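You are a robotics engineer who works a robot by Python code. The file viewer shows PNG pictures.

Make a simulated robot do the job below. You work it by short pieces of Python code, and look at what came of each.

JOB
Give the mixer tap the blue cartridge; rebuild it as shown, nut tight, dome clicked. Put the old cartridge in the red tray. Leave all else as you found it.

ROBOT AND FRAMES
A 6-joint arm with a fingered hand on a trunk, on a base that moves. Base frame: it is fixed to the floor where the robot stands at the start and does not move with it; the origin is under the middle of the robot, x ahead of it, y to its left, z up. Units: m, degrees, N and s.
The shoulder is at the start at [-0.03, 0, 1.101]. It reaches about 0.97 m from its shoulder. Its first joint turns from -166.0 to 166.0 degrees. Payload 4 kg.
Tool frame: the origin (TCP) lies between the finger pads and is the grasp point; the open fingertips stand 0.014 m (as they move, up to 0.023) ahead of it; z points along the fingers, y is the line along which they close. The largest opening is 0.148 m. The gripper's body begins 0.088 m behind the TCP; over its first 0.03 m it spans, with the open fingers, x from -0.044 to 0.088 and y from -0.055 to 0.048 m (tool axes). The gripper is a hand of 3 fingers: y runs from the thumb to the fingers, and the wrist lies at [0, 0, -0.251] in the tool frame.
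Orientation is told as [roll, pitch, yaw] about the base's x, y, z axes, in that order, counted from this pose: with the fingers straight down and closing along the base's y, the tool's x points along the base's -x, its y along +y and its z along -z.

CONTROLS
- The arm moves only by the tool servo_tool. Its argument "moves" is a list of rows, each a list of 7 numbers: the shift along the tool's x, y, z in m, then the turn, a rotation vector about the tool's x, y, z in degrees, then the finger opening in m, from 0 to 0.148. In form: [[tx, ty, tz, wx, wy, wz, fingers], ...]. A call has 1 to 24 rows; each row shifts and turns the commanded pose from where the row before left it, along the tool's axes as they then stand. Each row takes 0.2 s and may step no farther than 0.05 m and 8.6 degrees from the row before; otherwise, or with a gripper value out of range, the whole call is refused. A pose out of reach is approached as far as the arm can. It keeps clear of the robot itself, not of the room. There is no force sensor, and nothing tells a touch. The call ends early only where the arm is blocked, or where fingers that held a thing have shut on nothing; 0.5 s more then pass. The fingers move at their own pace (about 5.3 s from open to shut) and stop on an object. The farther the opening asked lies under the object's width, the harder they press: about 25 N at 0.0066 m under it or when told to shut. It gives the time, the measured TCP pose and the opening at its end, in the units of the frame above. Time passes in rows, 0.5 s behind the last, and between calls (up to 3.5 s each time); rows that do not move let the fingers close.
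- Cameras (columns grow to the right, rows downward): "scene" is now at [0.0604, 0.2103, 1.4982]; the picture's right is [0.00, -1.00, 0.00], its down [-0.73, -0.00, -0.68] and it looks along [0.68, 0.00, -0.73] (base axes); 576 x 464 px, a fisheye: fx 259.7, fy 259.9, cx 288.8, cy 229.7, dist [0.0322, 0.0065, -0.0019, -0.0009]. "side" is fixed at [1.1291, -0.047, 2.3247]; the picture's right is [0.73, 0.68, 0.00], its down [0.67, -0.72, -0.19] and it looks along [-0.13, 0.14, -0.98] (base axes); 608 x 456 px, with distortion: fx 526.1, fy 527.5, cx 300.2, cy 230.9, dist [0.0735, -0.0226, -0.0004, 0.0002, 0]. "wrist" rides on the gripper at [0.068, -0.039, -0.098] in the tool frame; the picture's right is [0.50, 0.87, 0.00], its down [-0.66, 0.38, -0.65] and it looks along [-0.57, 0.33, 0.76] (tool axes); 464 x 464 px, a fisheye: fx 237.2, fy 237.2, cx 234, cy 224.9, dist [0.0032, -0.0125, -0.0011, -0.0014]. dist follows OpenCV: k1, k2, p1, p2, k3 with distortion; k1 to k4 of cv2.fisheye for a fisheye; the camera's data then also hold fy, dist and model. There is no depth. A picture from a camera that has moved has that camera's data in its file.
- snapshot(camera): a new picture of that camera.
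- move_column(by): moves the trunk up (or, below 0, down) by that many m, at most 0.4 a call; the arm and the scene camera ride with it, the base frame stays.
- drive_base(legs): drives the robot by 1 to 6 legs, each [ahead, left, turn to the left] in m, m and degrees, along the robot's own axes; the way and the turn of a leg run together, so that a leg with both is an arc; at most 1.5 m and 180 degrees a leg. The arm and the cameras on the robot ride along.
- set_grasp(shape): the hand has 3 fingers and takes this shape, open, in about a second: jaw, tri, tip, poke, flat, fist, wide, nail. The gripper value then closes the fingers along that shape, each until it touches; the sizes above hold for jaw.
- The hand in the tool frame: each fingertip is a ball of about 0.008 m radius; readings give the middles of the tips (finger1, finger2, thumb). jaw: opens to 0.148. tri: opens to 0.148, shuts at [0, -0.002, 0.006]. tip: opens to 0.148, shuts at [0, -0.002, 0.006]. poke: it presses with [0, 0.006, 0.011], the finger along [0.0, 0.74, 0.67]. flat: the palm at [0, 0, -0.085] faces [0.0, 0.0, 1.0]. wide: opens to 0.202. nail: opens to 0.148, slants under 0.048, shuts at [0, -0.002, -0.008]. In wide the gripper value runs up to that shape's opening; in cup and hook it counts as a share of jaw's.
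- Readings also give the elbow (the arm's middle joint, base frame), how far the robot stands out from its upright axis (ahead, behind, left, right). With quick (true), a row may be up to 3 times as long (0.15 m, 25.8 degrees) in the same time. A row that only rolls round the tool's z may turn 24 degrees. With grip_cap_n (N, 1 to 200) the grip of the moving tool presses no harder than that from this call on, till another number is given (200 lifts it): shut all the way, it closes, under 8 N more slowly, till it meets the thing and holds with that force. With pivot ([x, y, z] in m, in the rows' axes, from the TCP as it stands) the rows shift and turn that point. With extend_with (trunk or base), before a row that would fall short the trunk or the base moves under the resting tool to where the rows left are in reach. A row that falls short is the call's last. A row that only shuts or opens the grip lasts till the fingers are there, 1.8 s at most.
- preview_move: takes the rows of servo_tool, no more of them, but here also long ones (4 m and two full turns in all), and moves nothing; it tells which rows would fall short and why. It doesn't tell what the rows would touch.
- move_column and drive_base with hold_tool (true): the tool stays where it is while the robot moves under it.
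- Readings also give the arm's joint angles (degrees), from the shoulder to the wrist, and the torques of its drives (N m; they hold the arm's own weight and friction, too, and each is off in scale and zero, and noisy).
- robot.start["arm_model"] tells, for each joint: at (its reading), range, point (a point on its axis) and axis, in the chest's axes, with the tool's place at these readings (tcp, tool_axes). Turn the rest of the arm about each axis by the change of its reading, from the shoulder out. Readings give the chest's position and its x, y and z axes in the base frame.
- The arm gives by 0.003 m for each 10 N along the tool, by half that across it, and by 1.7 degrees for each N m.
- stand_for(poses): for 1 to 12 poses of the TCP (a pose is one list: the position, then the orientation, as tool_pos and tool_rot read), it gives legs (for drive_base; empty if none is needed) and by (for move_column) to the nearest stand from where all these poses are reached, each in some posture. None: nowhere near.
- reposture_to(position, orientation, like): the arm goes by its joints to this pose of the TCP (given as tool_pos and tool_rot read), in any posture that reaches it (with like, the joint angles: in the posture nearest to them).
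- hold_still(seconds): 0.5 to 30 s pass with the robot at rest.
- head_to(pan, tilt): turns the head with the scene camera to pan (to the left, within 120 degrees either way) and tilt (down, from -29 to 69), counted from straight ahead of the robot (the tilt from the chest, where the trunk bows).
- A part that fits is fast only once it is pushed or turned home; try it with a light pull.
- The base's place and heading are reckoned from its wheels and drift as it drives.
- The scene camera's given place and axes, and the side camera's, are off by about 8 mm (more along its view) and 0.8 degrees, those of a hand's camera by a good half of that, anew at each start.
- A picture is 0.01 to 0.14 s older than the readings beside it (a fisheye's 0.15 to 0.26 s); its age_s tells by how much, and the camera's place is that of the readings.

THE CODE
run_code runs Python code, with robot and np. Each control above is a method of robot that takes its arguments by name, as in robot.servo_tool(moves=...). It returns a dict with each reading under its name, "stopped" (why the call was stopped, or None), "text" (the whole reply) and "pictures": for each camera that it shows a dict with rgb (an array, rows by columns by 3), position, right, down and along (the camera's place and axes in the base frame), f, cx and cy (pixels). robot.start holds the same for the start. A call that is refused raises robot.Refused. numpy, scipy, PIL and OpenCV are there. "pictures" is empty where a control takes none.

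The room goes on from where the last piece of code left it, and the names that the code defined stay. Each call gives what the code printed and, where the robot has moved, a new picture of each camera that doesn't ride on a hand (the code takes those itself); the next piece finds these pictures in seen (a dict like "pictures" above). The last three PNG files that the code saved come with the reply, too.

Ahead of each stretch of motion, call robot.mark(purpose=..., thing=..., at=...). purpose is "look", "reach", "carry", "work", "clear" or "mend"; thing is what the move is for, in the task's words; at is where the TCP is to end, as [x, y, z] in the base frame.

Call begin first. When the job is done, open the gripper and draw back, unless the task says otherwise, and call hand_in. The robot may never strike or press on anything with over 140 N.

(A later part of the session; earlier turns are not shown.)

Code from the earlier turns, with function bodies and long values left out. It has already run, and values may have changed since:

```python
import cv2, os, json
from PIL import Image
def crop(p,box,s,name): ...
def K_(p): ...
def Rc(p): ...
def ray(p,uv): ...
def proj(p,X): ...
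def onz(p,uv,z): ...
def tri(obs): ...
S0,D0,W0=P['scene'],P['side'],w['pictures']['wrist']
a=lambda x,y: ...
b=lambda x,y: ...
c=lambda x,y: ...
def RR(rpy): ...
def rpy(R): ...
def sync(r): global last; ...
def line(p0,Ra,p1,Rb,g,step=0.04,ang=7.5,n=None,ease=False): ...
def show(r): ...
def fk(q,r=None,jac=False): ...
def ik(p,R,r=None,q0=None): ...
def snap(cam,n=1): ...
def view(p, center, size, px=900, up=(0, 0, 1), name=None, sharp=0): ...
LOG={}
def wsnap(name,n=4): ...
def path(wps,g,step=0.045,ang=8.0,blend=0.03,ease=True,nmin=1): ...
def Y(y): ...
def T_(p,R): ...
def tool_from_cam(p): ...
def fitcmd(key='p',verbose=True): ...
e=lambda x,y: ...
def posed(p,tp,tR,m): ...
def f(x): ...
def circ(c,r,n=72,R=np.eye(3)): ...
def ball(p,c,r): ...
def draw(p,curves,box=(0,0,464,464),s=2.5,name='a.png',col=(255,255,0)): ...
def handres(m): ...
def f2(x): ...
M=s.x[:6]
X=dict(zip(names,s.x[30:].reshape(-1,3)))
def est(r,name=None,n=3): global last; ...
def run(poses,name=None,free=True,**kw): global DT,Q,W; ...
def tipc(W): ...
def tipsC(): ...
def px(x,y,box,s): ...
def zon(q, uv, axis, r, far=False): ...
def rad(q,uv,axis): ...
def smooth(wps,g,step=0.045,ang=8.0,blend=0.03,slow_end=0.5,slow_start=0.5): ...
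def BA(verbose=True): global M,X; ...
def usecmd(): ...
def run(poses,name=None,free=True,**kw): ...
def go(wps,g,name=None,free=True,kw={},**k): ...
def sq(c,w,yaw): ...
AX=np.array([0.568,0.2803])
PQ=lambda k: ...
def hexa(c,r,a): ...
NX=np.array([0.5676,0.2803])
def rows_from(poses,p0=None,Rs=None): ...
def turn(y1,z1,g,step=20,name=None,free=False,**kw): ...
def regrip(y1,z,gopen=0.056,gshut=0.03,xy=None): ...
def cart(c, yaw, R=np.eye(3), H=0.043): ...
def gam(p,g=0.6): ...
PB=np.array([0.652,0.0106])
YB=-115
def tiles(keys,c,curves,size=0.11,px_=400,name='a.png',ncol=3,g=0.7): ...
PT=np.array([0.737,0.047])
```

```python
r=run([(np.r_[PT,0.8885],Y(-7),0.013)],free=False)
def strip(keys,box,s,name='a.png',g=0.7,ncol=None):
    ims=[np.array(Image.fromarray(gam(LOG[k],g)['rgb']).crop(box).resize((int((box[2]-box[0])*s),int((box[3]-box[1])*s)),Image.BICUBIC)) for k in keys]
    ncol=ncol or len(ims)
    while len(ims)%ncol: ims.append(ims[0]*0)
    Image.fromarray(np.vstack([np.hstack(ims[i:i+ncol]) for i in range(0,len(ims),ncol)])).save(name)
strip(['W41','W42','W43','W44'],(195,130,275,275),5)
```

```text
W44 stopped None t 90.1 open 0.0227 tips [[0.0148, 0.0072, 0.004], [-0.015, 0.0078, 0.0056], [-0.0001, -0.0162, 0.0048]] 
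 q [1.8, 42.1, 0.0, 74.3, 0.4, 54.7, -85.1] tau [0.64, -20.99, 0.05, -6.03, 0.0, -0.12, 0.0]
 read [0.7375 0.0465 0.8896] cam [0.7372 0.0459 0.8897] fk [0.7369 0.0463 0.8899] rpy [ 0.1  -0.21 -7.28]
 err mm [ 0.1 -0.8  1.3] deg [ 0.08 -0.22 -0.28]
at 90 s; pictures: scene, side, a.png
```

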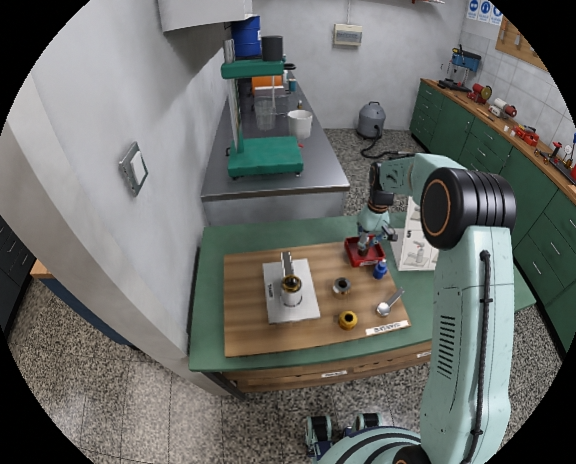

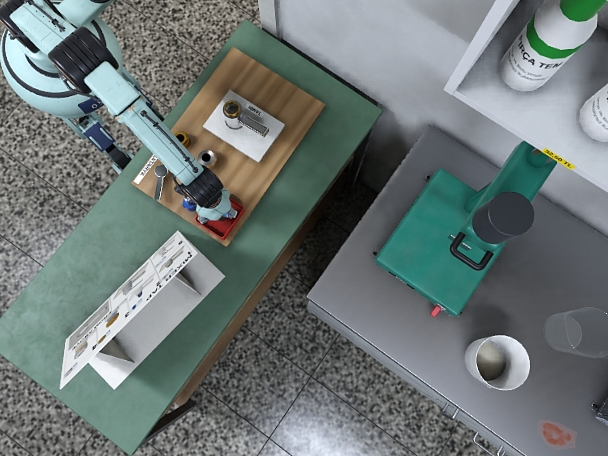

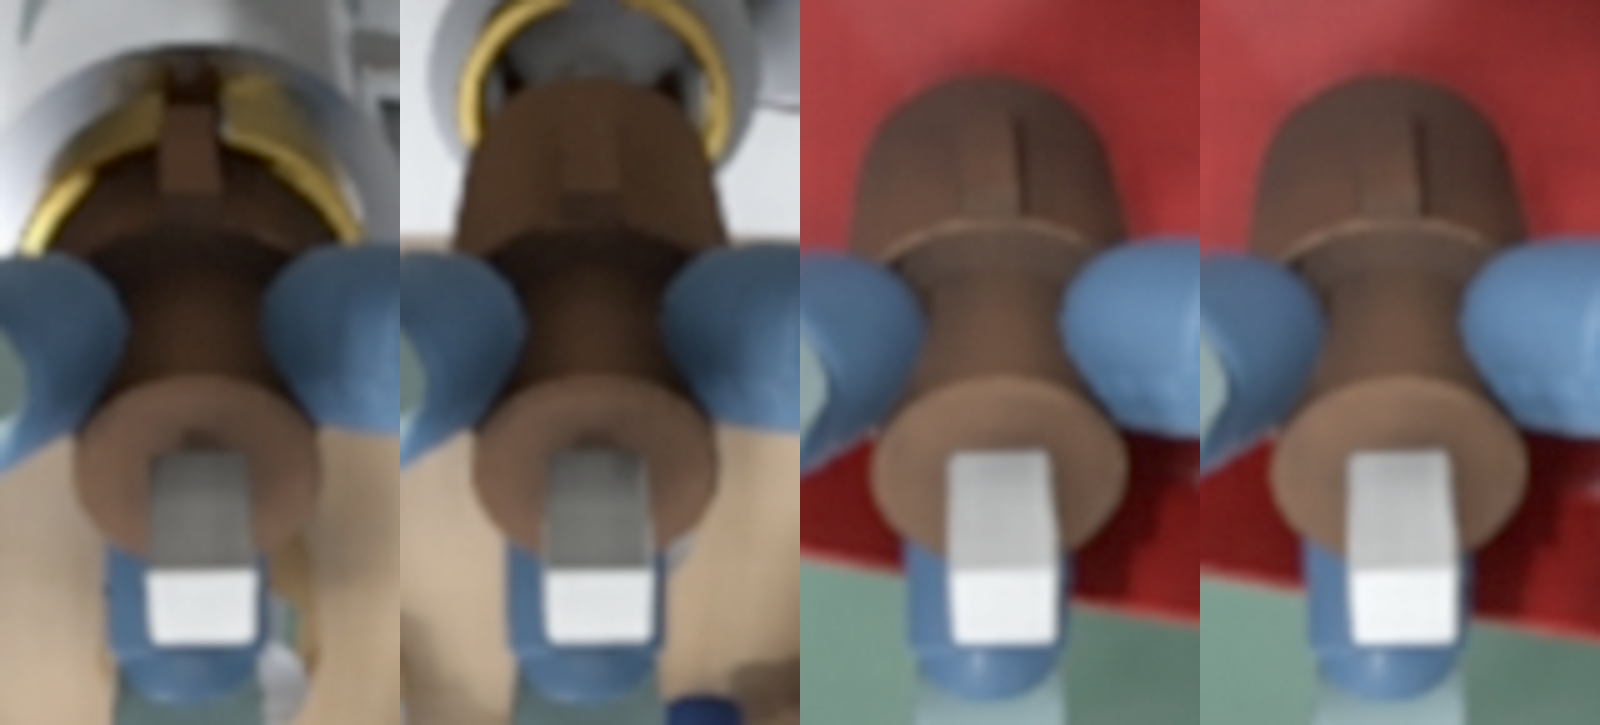

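```python
robot.mark(purpose='clear',thing='old cartridge',at=[*PT,0.945])
r=run([(np.r_[PT,0.8885],Y(-7),0.046)])
PB=np.array([0.6525,0.0104])
robot.mark(purpose='reach',thing='blue cartridge',at=[*PB,0.8885])
r=go([([*PT,0.952],-7),([*PB,0.952],34.5),([*PB,0.8890],34.5)],0.046,blend=0.02,step=0.03,slow_end=[0.6,0.3])
draw(gam(Q),cart([*PB,0.8735],-115.5,H=0.04),(160,130,310,280),7,'a.png')
```

```text
W45 stopped None t 91.2 open 0.0445 tips [[0.0281, 0.015, 0.0058], [-0.0271, 0.0147, 0.0065], [0.0001, -0.0303, 0.0059]] 
 q [1.8, 42.1, 0.0, 74.3, 0.4, 54.6, -85.1] tau [-0.12, -22.8, -0.39, -6.3, 0.0, -0.05, 0.05]
 read [0.7375 0.0466 0.8891] cam [0.7372 0.0454 0.888 ] fk [0.7373 0.0462 0.8899] rpy [ 0.04 -0.23 -7.26]
 err mm [ 0.4 -0.9  0.7] deg [ 0.01 -0.23 -0.26]
W46 stopped None t 93.8 open 0.0454 tips [[0.0266, 0.0154, 0.0062], [-0.0271, 0.0147, 0.0065], [-0.0001, -0.0314, 0.0062]] 
 q [6.1, 31.3, 0.0, 95.8, 1.2, 44.3, -131.8] tau [0.78, -19.02, -0.13, -5.71, -0.04, -0.13, -0.03]
 read [0.6533 0.0093 0.8904] cam [0.6517 0.0108 0.8909] fk [0.6521 0.0095 0.8919] rpy [ 0.06  0.1  34.55]
 err mm [-0.2 -0.6  2.3] deg [-0.01  0.12  0.05]
at 94 s; pictures: scene, side, a.png
```

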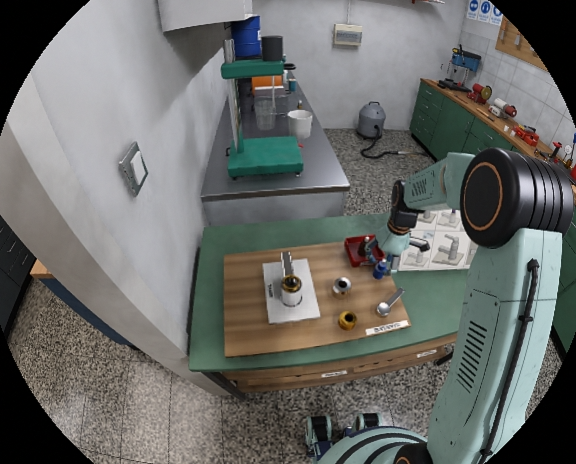

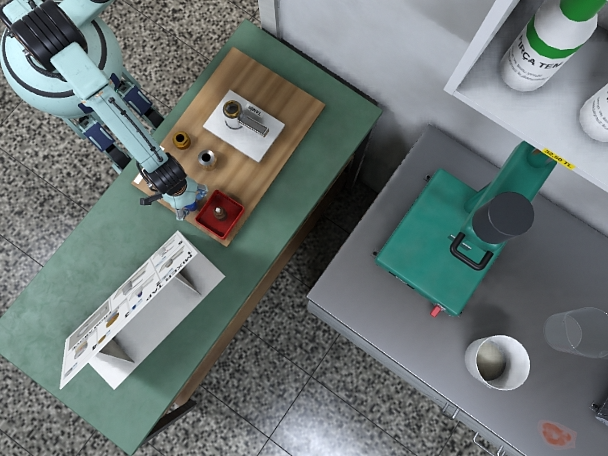

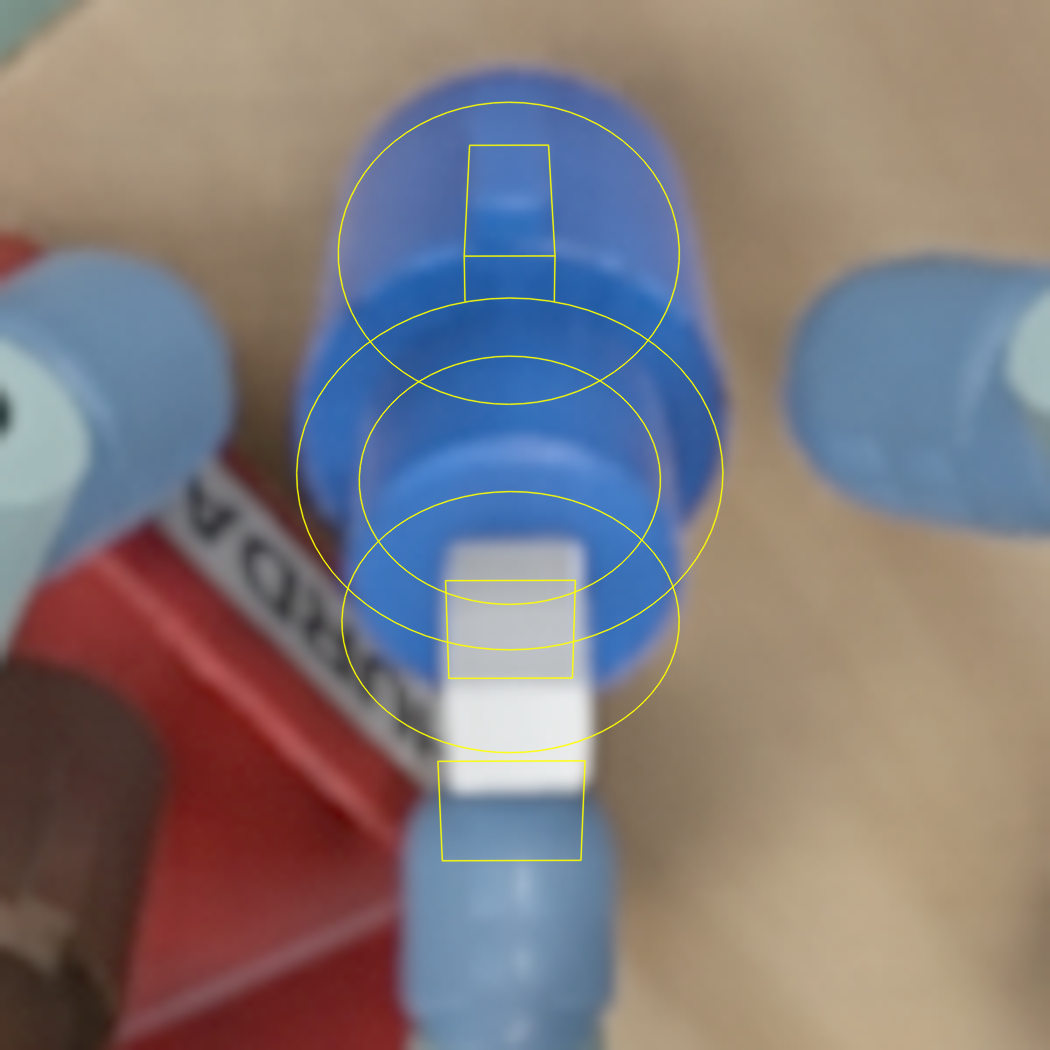

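```python
print(r['text'])
Wn=snap('wrist',3);print(Wn['position'],W['position'],np.abs(Wn['rgb'].astype(int)-W['rgb']).mean())
tiles(['W43','W45','W46','W38','W42','W39'],[*PB,0.872],cart([*PB,0.8735],-115.5,H=0.04),px_=450)
draw(gam(Q),cart([*PB,0.8735],-115.5,H=0.04)+cart([0.7372,0.046,0.8755],-157,H=0.04)+[X[k][None] for k in X],name='b.png')
```

```text
time_s: 93.8
tool_pos: [0.6533, 0.0093, 0.8904]
tool_rot: [0.0, 0.1, 34.6]
opening: 0.0454
shape: jaw
fingertips: [[0.0266, 0.0154, 0.0062], [-0.0271, 0.0147, 0.0065], [-0.0001, -0.0314, 0.0062]]
joint angles: [6.1, 31.3, 0.0, 95.8, 1.2, 44.3, -131.8]
joint torques: [0.78, -19.02, -0.13, -5.71, -0.04, -0.13, -0.03]
elbow: [0.3856, 0.0427, 1.363]
joints allow a turn about the tool's z of: [300.0, -40.0]
trunk travel left (down, up): [-0.253, 0.064]
robot x, y, heading: [0.1519, 0.0695, -0.2]
stands out: [0.556, 0.291, 0.334, 0.26]
chest position: [0.0883, 0.0694, 1.1059]
chest axes: [[0.9883, -0.006, -0.1523], [0.006, 1.0, 0.0], [0.1523, -0.0009, 0.9883]]
head pan, tilt: [0.2, 47.0]
[ 0.6182 -0.0603  0.9884] [ 0.6182 -0.0603  0.9884] 3.6971812450455808
at 94 s; pictures: a.png, b.png
```

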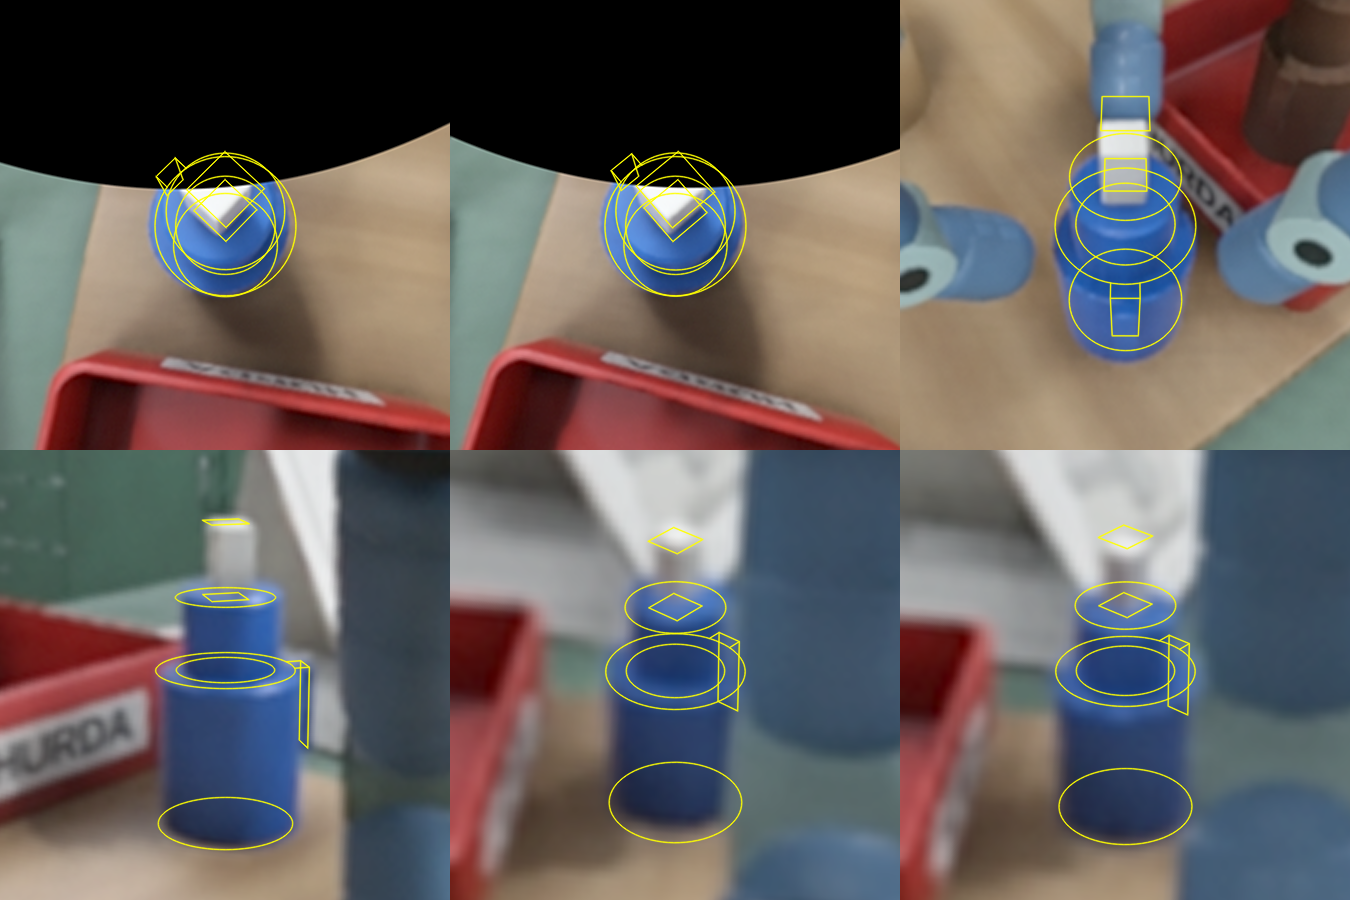

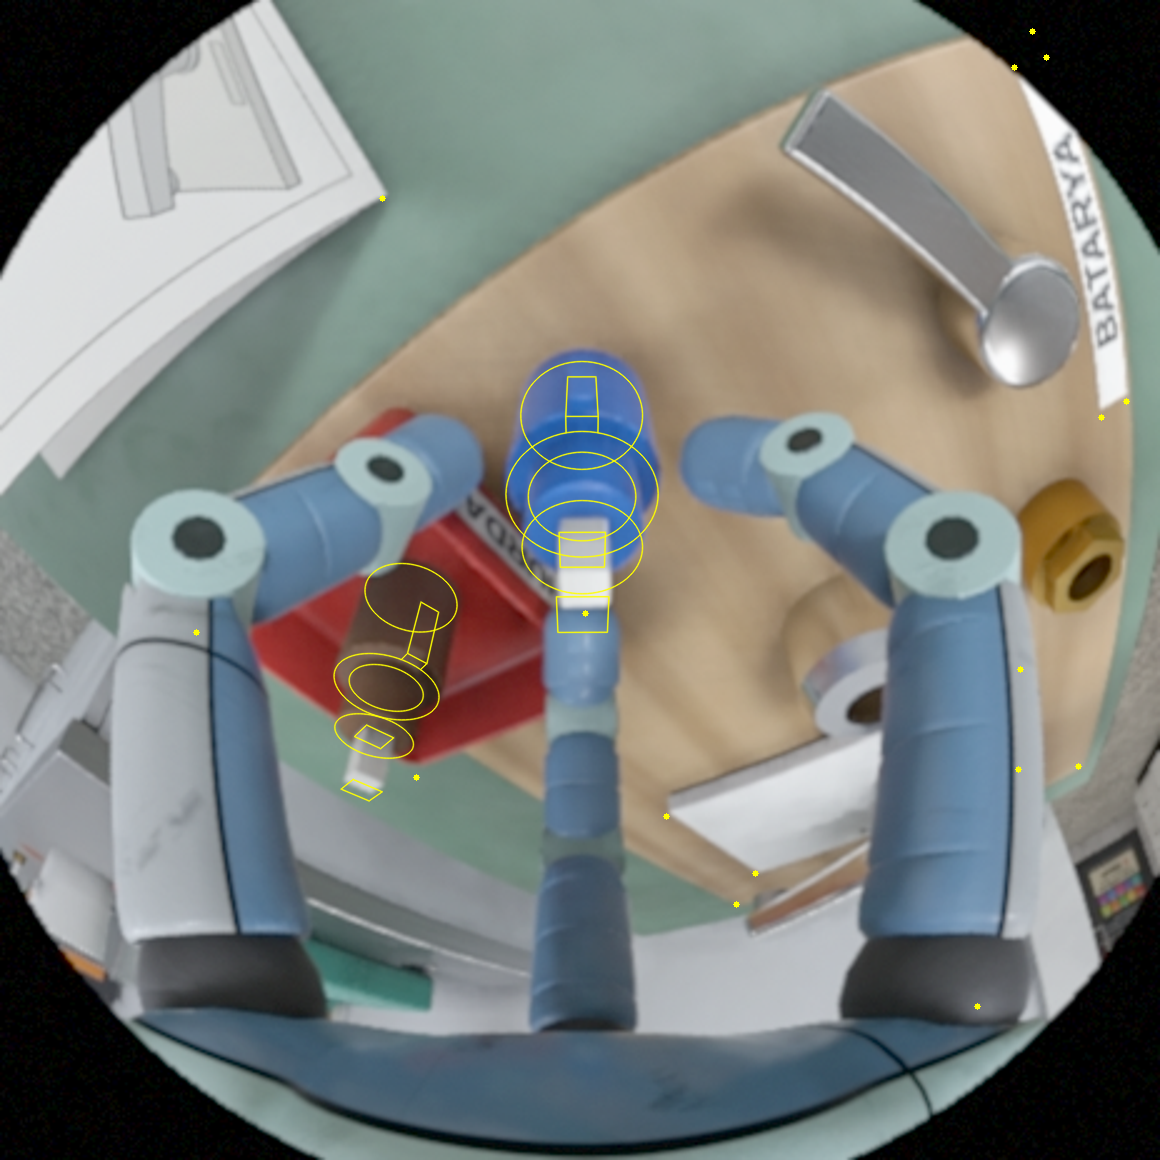

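```python
Wn=snap('wrist',4);Wm=snap('wrist',4);print(np.abs(Wn['rgb'].astype(int)-Wm['rgb']).mean(),W['age_s'],Wn['age_s'])
q=dict(Q);q['rgb']=Wn['rgb']
draw(q,cart([*PB,0.8735],-115.5,H=0.04),(160,130,310,280),7,'a.png')
draw(gam(q),cart([*PB,0.8735],-115.5,H=0.04)+cart([0.7372,0.046,0.8755],-157,H=0.04)+[X[k][None] for k in X],name='b.png')
```

```text
4.671492580757035 0.184 0.184
at 94 s; pictures: a.png, b.png
```

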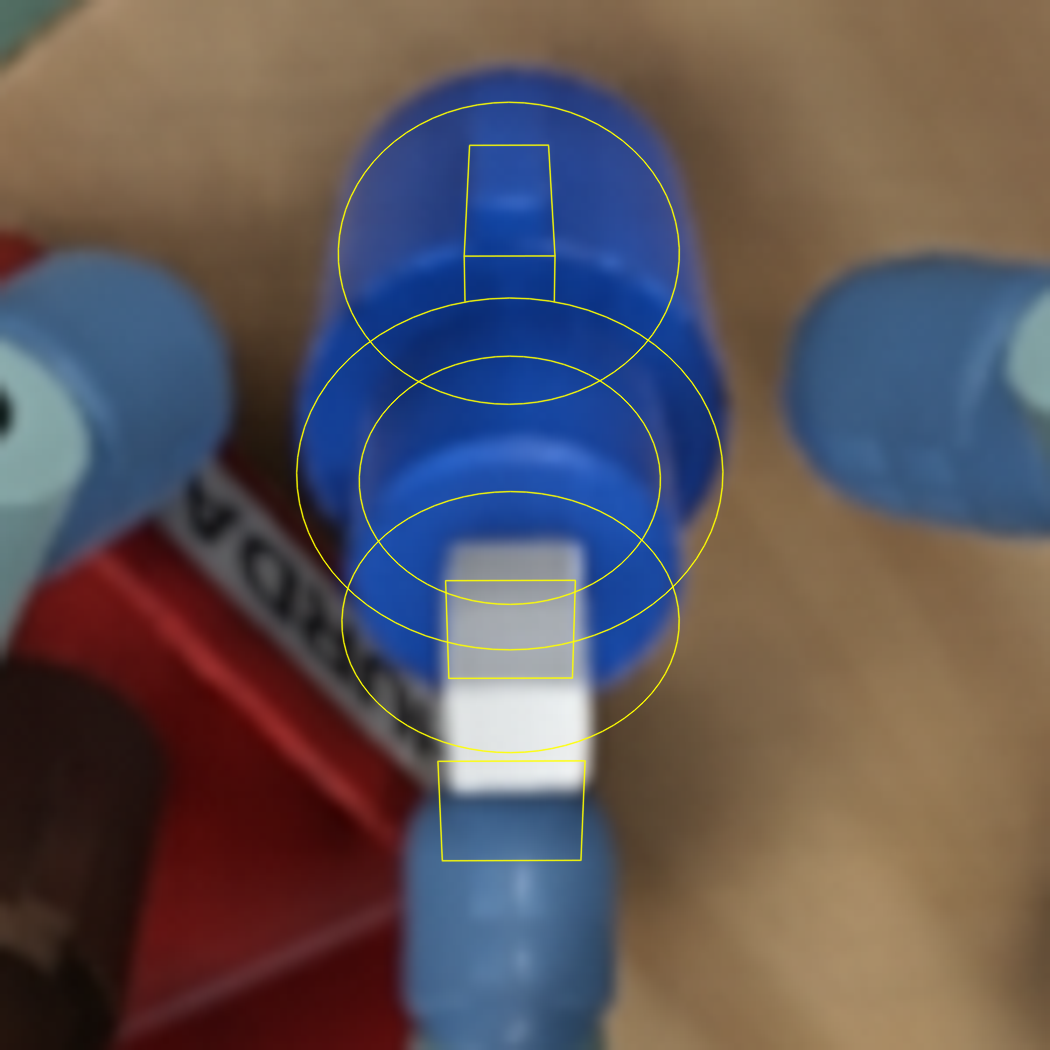

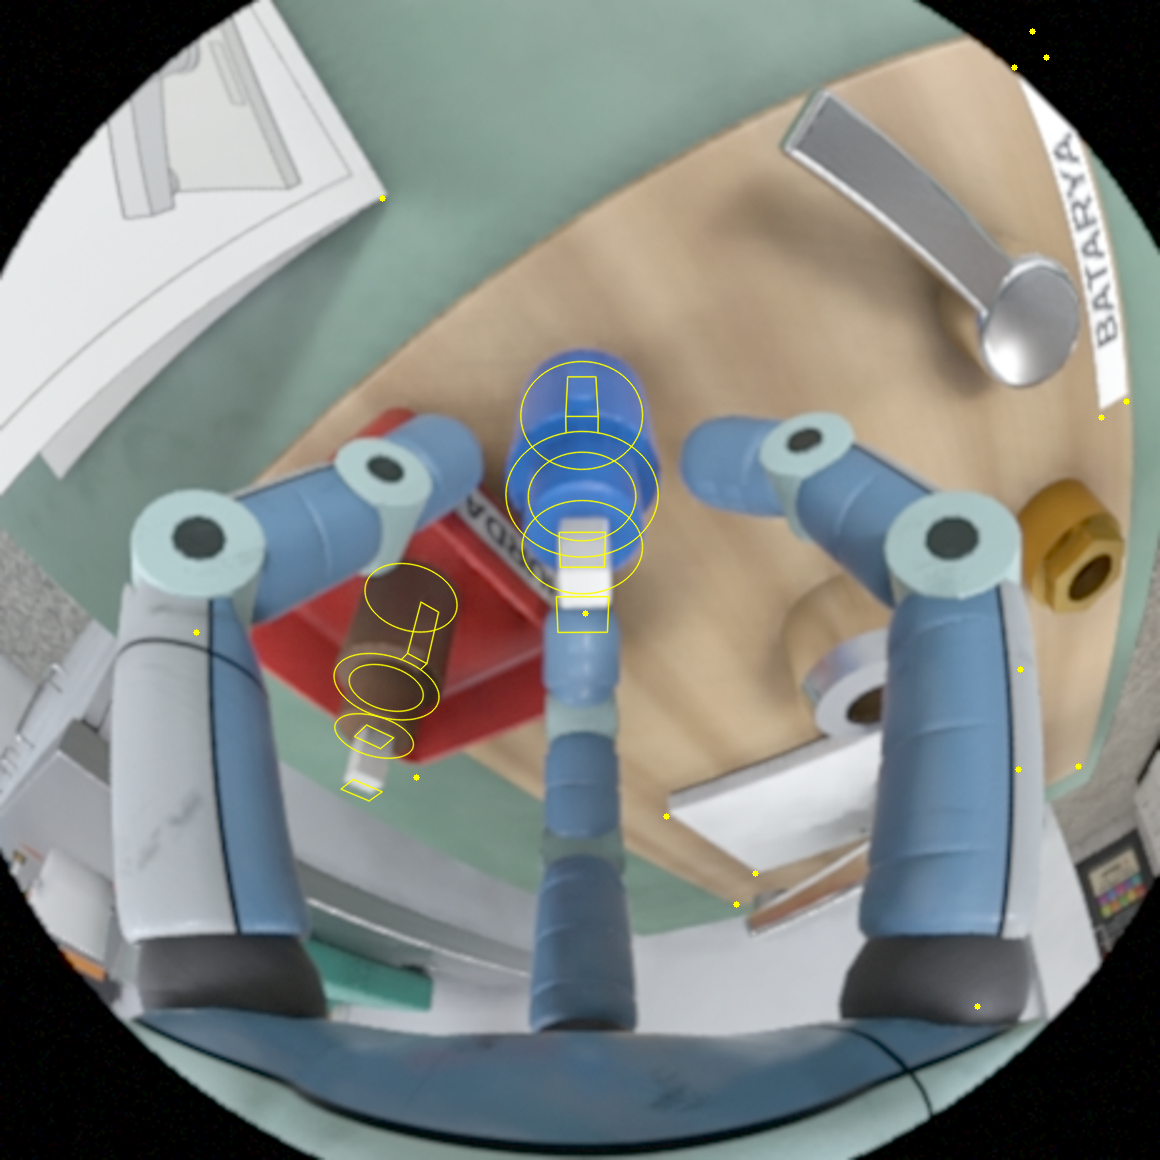

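```python
def rest(t=0.5):
    global W,Q
    r=robot.hold_still(seconds=t);W=est(r);Q=posed(W,W['mp'],W['mR'],M)
    print(list(LOG)[-1],'t',r['time_s'],'open',r['opening'],'tips',r['fingertips'],'\n q',r['joint angles'],'tau',r['joint torques'])
    print(' read',W['tp'],'cam',W['pc'],'fk',W['pf'],'rpy',rpy(W['mR']).round(2));usecmd();return r
r=rest()
draw(Q,cart([*PB,0.8735],-115.5,H=0.04),(160,130,310,280),7,'a.png')
```

```text
W47 t 94.3 open 0.0454 tips [[0.0266, 0.0154, 0.0062], [-0.0271, 0.0147, 0.0065], [-0.0001, -0.0314, 0.0062]] 
 q [6.1, 31.3, 0.0, 95.8, 1.2, 44.3, -131.8] tau [0.27, -19.35, -0.34, -5.35, -0.05, -0.06, 0.06]
 read [0.6532 0.0092 0.8905] cam [0.6516 0.0107 0.8911] fk [0.6521 0.0095 0.8919] rpy [ 0.05  0.1  34.54]
at 94 s; pictures: scene, side, a.png
```

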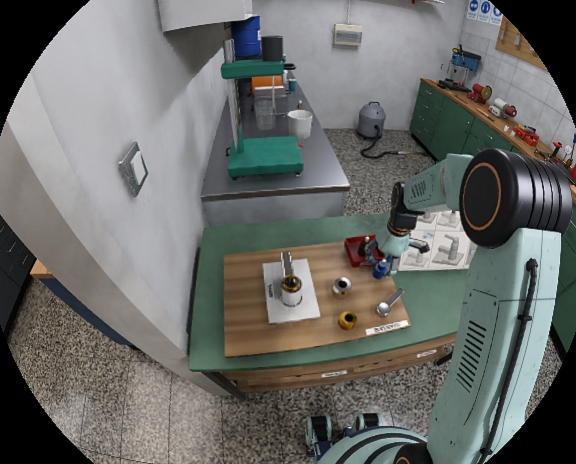

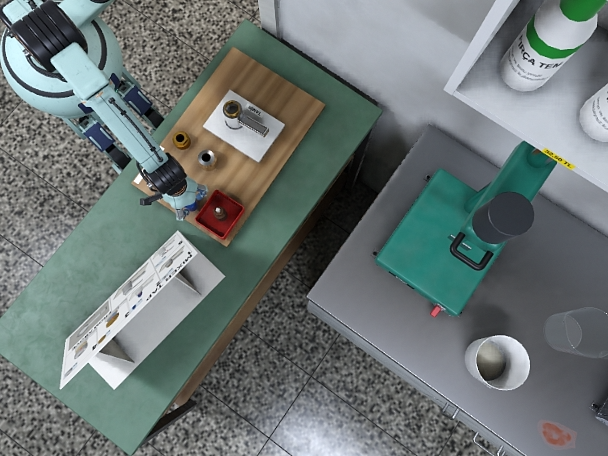

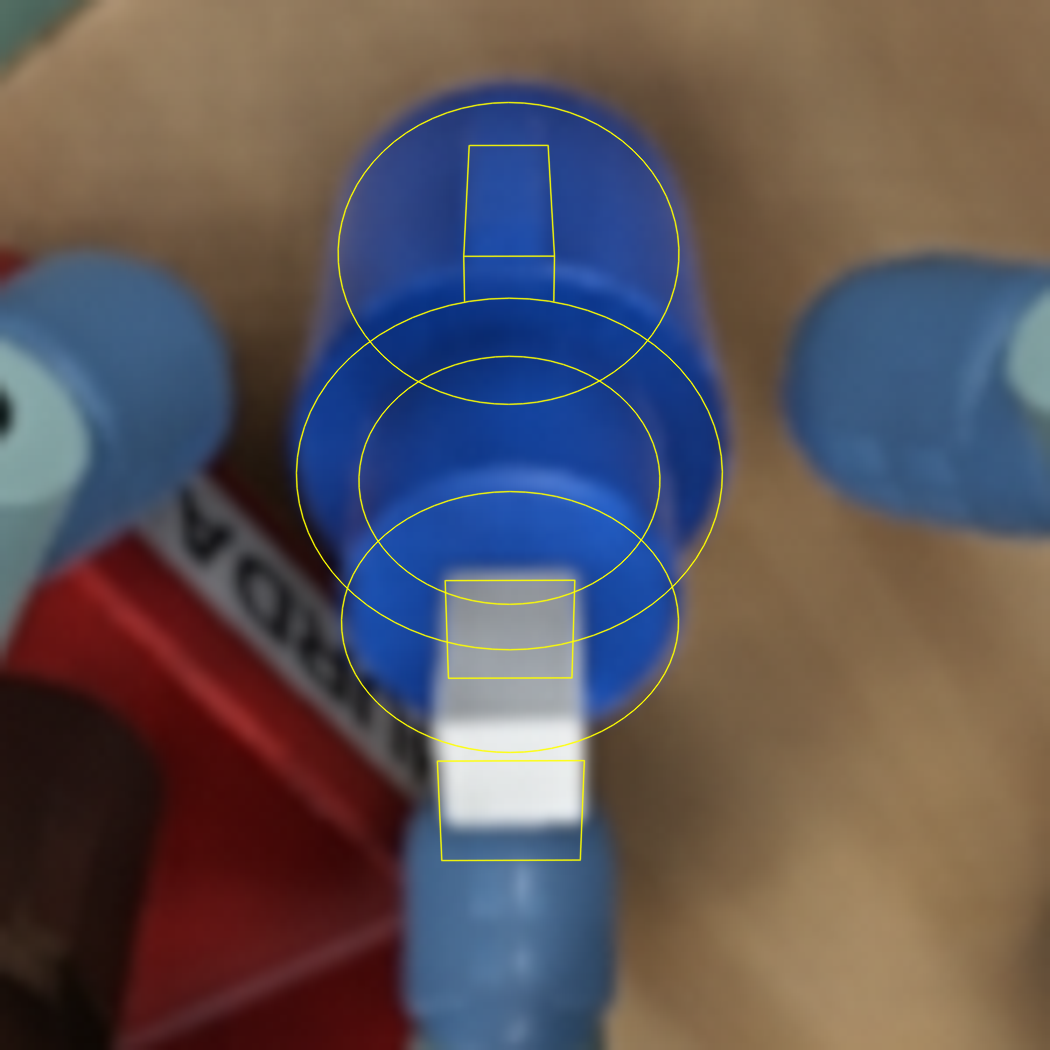

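```python
t=np.array([0.6523,0.0099,0.8853])
r=run([(t,Y(34.5),0.034),(t,Y(34.5),0.013)],free=False);print(tipc(W))
strip(['W41','W42',list(LOG)[-1]],(195,130,275,275),6)
```

```text
W48 stopped None t 95.4 open 0.0221 tips [[0.0146, 0.0083, 0.0049], [-0.0155, 0.0093, 0.0052], [0.0001, -0.0163, 0.0047]] 
 q [6.1, 31.6, 0.0, 96.0, 1.2, 43.7, -131.8] tau [0.11, -19.68, -0.36, -5.73, -0.05, -0.12, 0.03]
 read [0.6527 0.0099 0.8874] cam [0.651  0.0094 0.8864] fk [0.6519 0.0094 0.8882] rpy [-0.01  0.09 34.54]
 err mm [-0.4 -0.4  2.3] deg [-0.05  0.07  0.04]
(array([0.652 , 0.0105]), np.float64(0.017074506217048712), array([0.8827, 0.8823, 0.8829]))
at 95 s; pictures: scene, side, a.png
```

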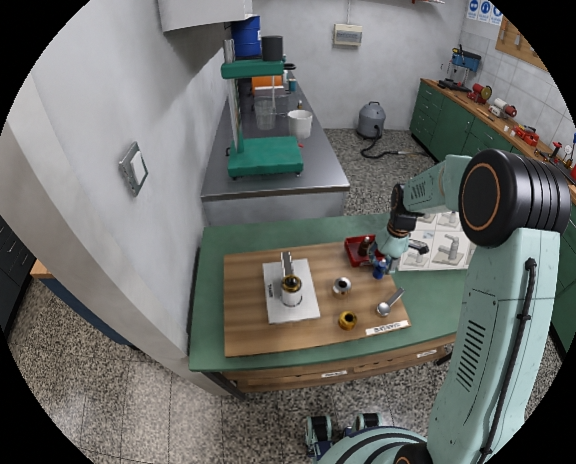

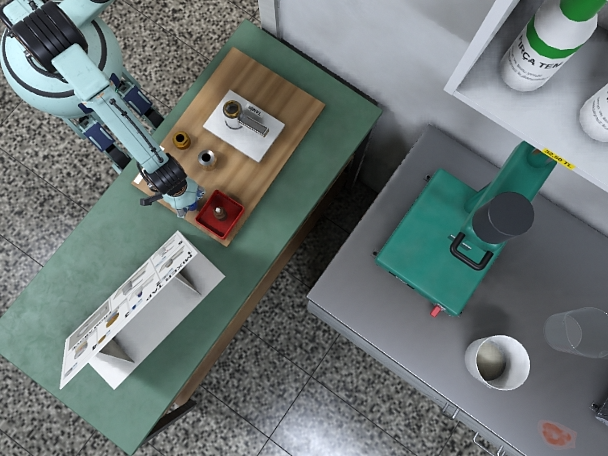

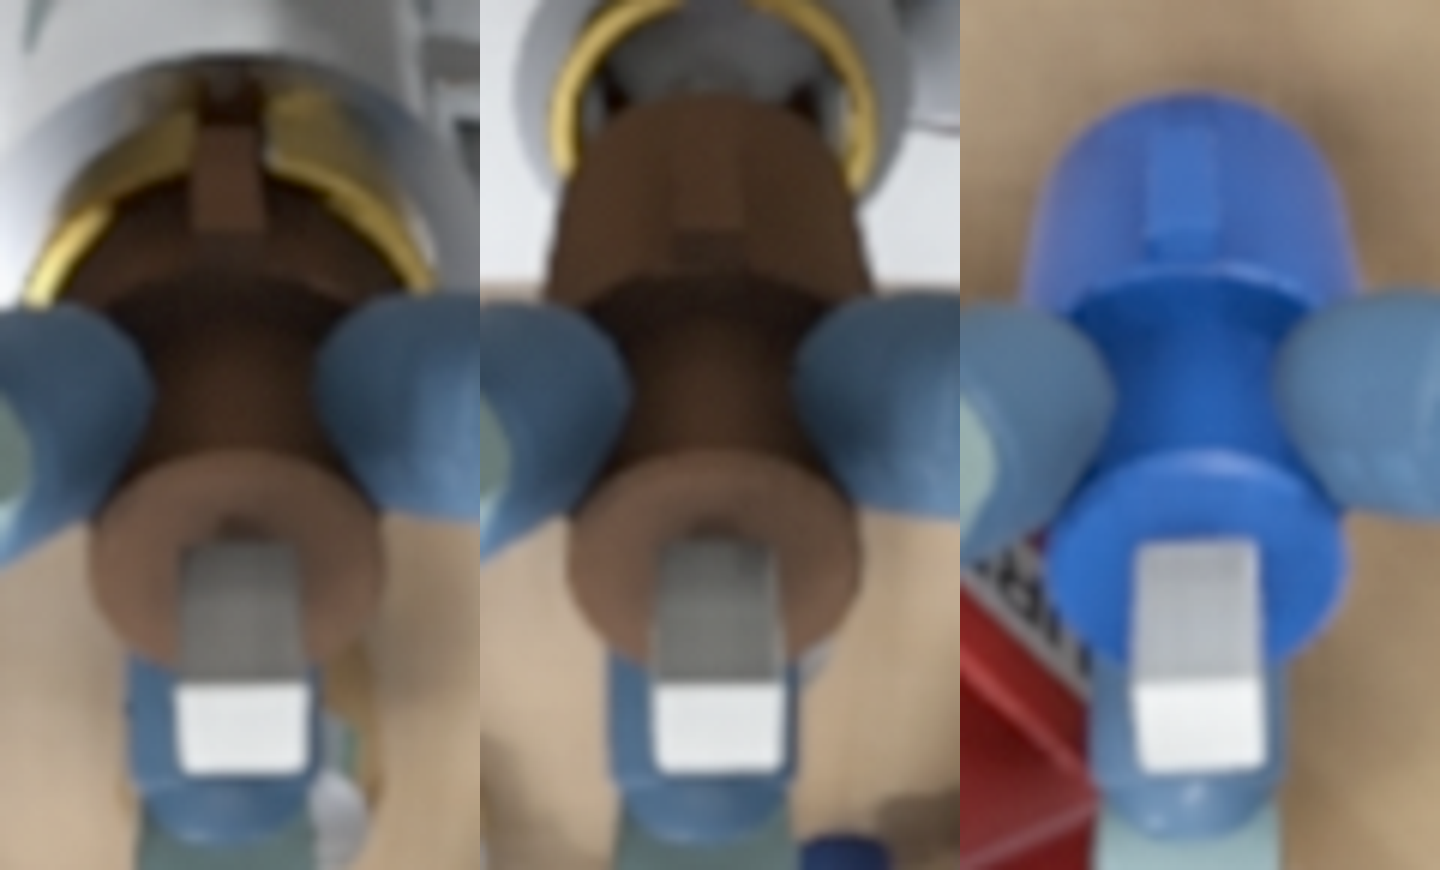

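```python
robot.mark(purpose='carry',thing='blue cartridge',at=[*NX,0.958])
r=go([([0.6523,0.0099,0.90],34.5),([0.650,0.015,0.975],5),([0.583,0.23,1.02],-93),([*NX,1.018],-112.2),([*NX,0.993],-112.2)],0.013,blend=[0.005,0.04,0.02,0.012],ang=8.4,slow_start=[0.3],slow_end=[0.5,0.2,0.03])
draw(gam(Q),[circ([*AX,0.9213],0.027),circ([*AX,0.931],0.0205)],(160,110,310,280),6,'a.png')
strip(['W41','W42',list(LOG)[-1]],(195,110,275,275),6,'b.png')
```

```text
W49 stopped None t 100.2 open 0.0222 tips [[0.0153, 0.0086, 0.005], [-0.0148, 0.0077, 0.004], [0.0001, -0.0163, 0.0047]] 
 q [-26.7, 17.9, 0.0, 101.3, -4.6, 53.1, 51.1] tau [-0.84, -15.96, -0.19, -6.44, 0.05, -0.03, -0.02]
 read [0.5677 0.2796 0.9936] cam [0.5675 0.2787 0.9926] fk [0.5665 0.2787 0.9935] rpy [  -0.07    0.17 -112.21]
 err mm [-0.5 -1.4  0.3] deg [ 0.18 -0.   -0.01]
at 100 s; pictures: scene, side, a.png, b.png
```

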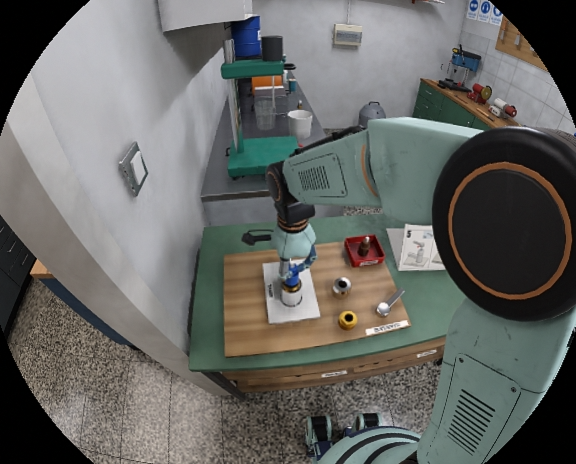

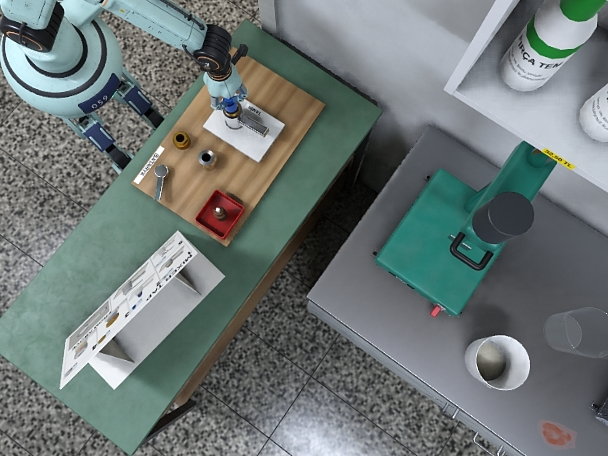

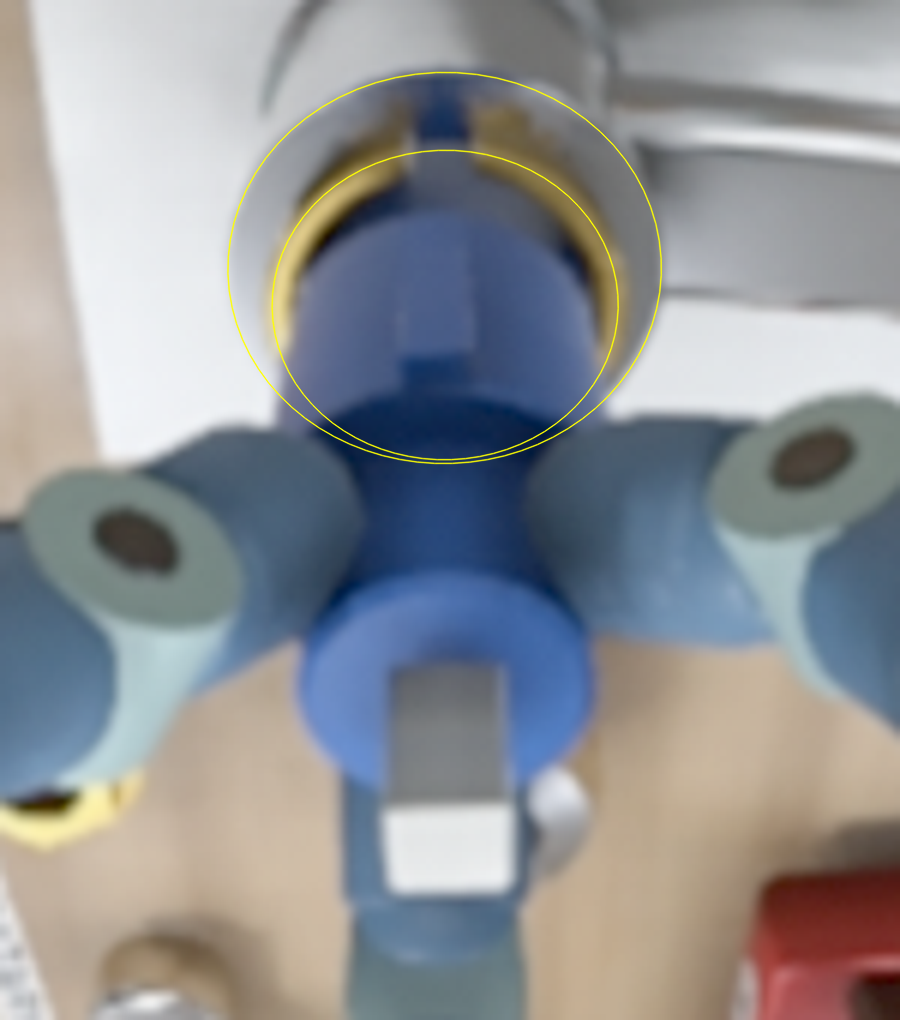

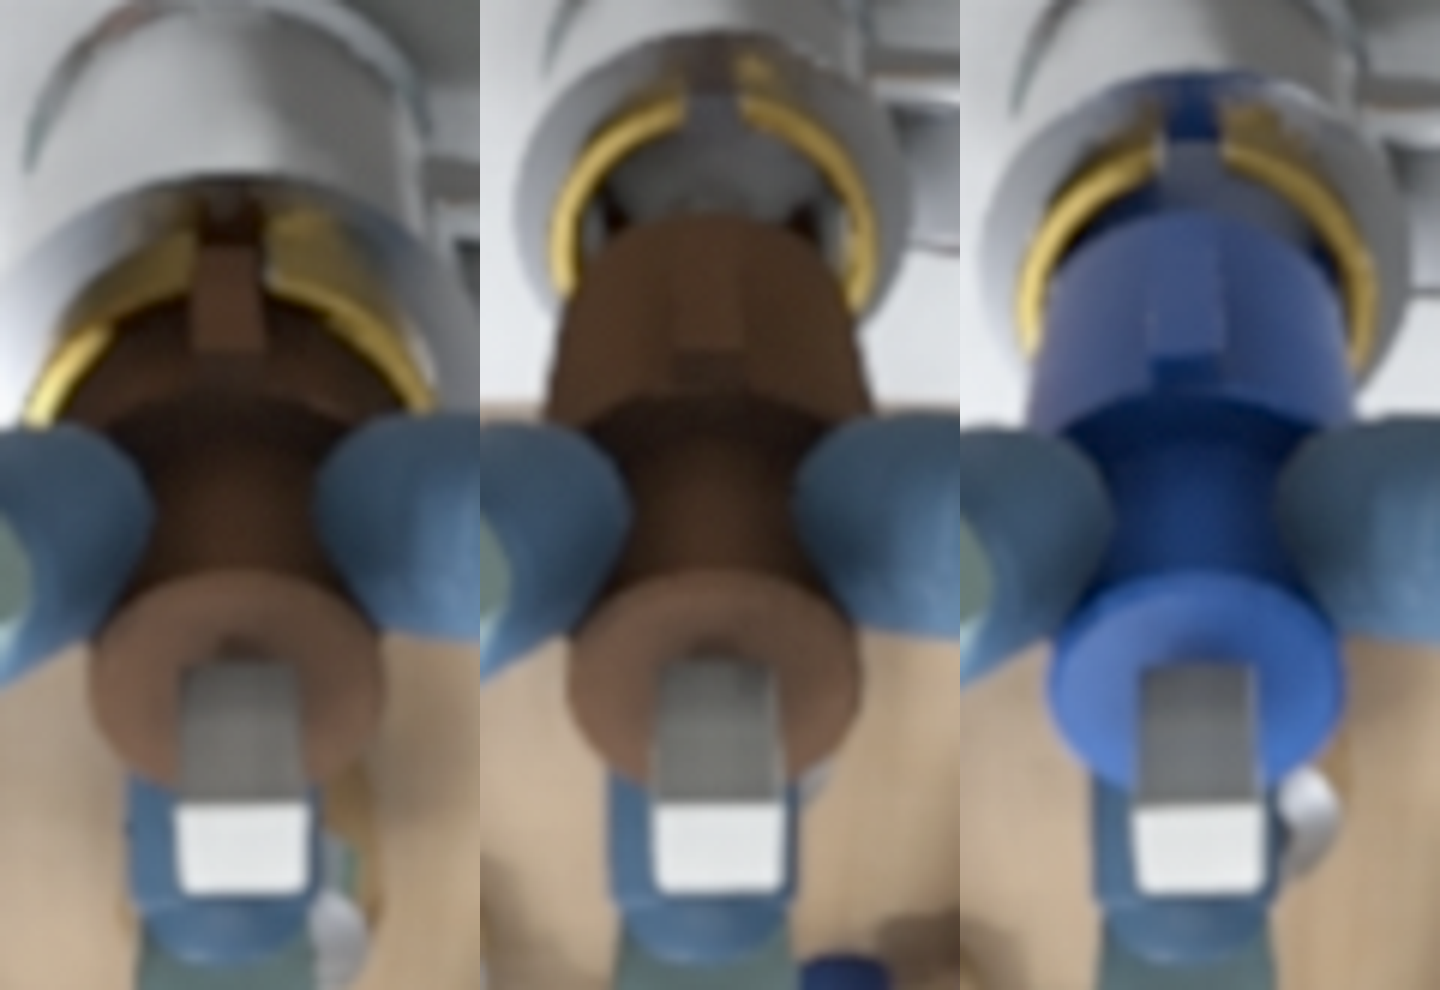

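```python
CX=np.array([0.5680,0.2807])
r=run([(np.r_[CX,z],Y(-112.2),0.013) for z in (0.990,0.987,0.984,0.980,0.976,0.972,0.970)],free=False)
k1=list(LOG)[-1]
ok=abs(W['mp'][2]-0.970)<0.002
if ok:
    r=run([(np.r_[CX,z],Y(-112.2),0.013) for z in (0.967,0.964,0.961,0.959,0.958)],free=False)
strip(['W41',k1,list(LOG)[-1]],(195,110,275,275),6,'b.png')
```

```text
W50 stopped None t 101.9 open 0.0222 tips [[0.0153, 0.0086, 0.005], [-0.0148, 0.0077, 0.004], [0.0001, -0.0163, 0.0047]] 
 q [-26.6, 19.9, 0.0, 102.2, -4.8, 50.2, 51.2] tau [-1.02, -17.03, -0.14, -6.06, 0.01, -0.36, 0.0]
 read [0.5684 0.2803 0.9703] cam [0.5678 0.2803 0.9701] fk [0.5678 0.28   0.9715] rpy [  -0.11    0.07 -112.12]
 err mm [-0.  -0.5  0.9] deg [0.11 0.08 0.08]
W51 stopped None t 103.2 open 0.0215 tips [[0.015, 0.0081, 0.0052], [-0.0148, 0.0077, 0.004], [0.0001, -0.0163, 0.0047]] 
 q [-26.4, 20.9, 0.0, 102.9, -4.9, 48.5, 51.2] tau [-0.94, -16.64, -0.14, -5.89, -0.05, -0.24, 0.06]
 read [0.5676 0.2789 0.9594] cam [0.569  0.2794 0.9579] fk [0.5678 0.279  0.9593] rpy [  -0.1     0.17 -112.14]
 err mm [ 0.  -1.6  1. ] deg [0.19 0.03 0.06]
at 103 s; pictures: scene, side, b.png
```

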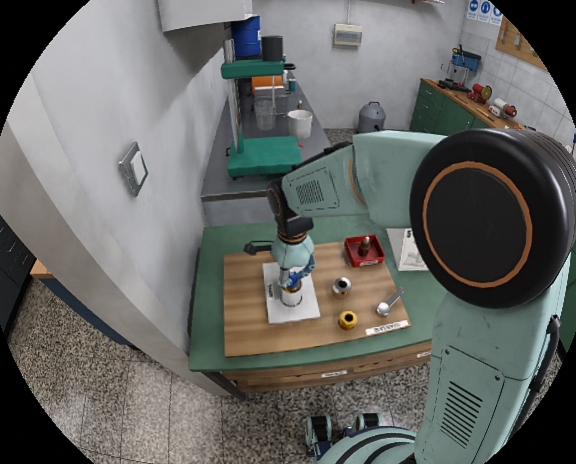

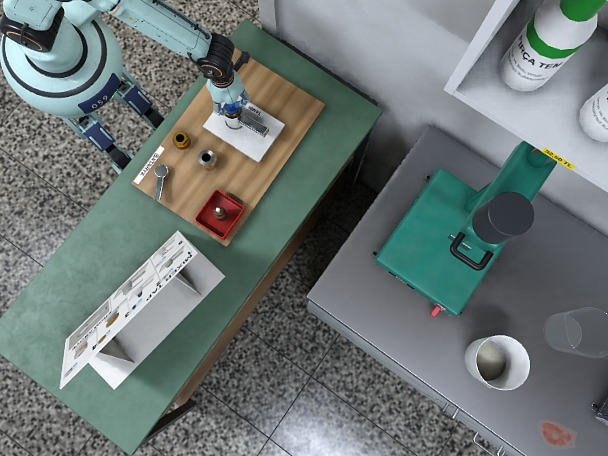

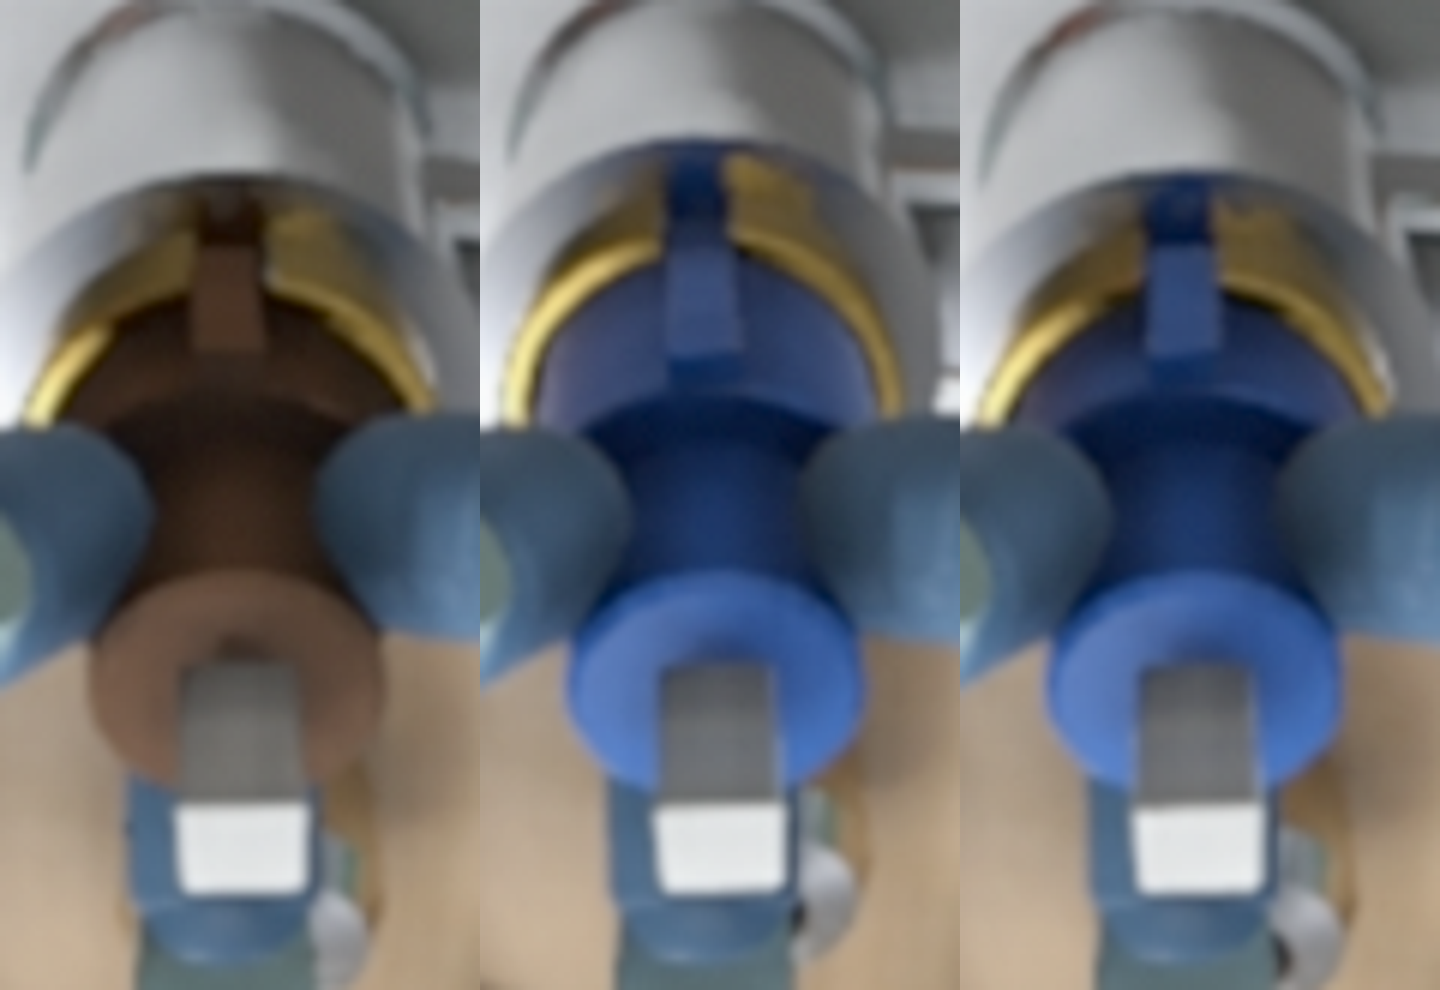

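```python
robot.mark(purpose='work',thing='blue cartridge',at=[*CX,0.957])
r=run([(np.r_[CX,z],Y(-112.2),0.013) for z in (0.956,0.9538,0.9535)],free=False)
strip(['W41','W51',list(LOG)[-1]],(195,110,275,275),6,'b.png')
```

```text
W52 stopped None t 104.2 open 0.0216 tips [[0.015, 0.0081, 0.0052], [-0.0141, 0.0078, 0.0051], [0.0001, -0.0163, 0.0047]] 
 q [-26.5, 21.0, 0.0, 103.0, -5.0, 48.2, 51.4] tau [-0.62, -13.71, 0.0, -4.21, -0.13, -0.26, 0.05]
 read [0.5687 0.2803 0.9578] cam [0.5685 0.2799 0.9572] fk [0.5678 0.2798 0.958 ] rpy [   0.03    0.22 -112.15]
 err mm [ 0.2 -0.7  4.2] deg [ 0.19 -0.11  0.05]
at 104 s; pictures: scene, side, b.png
```

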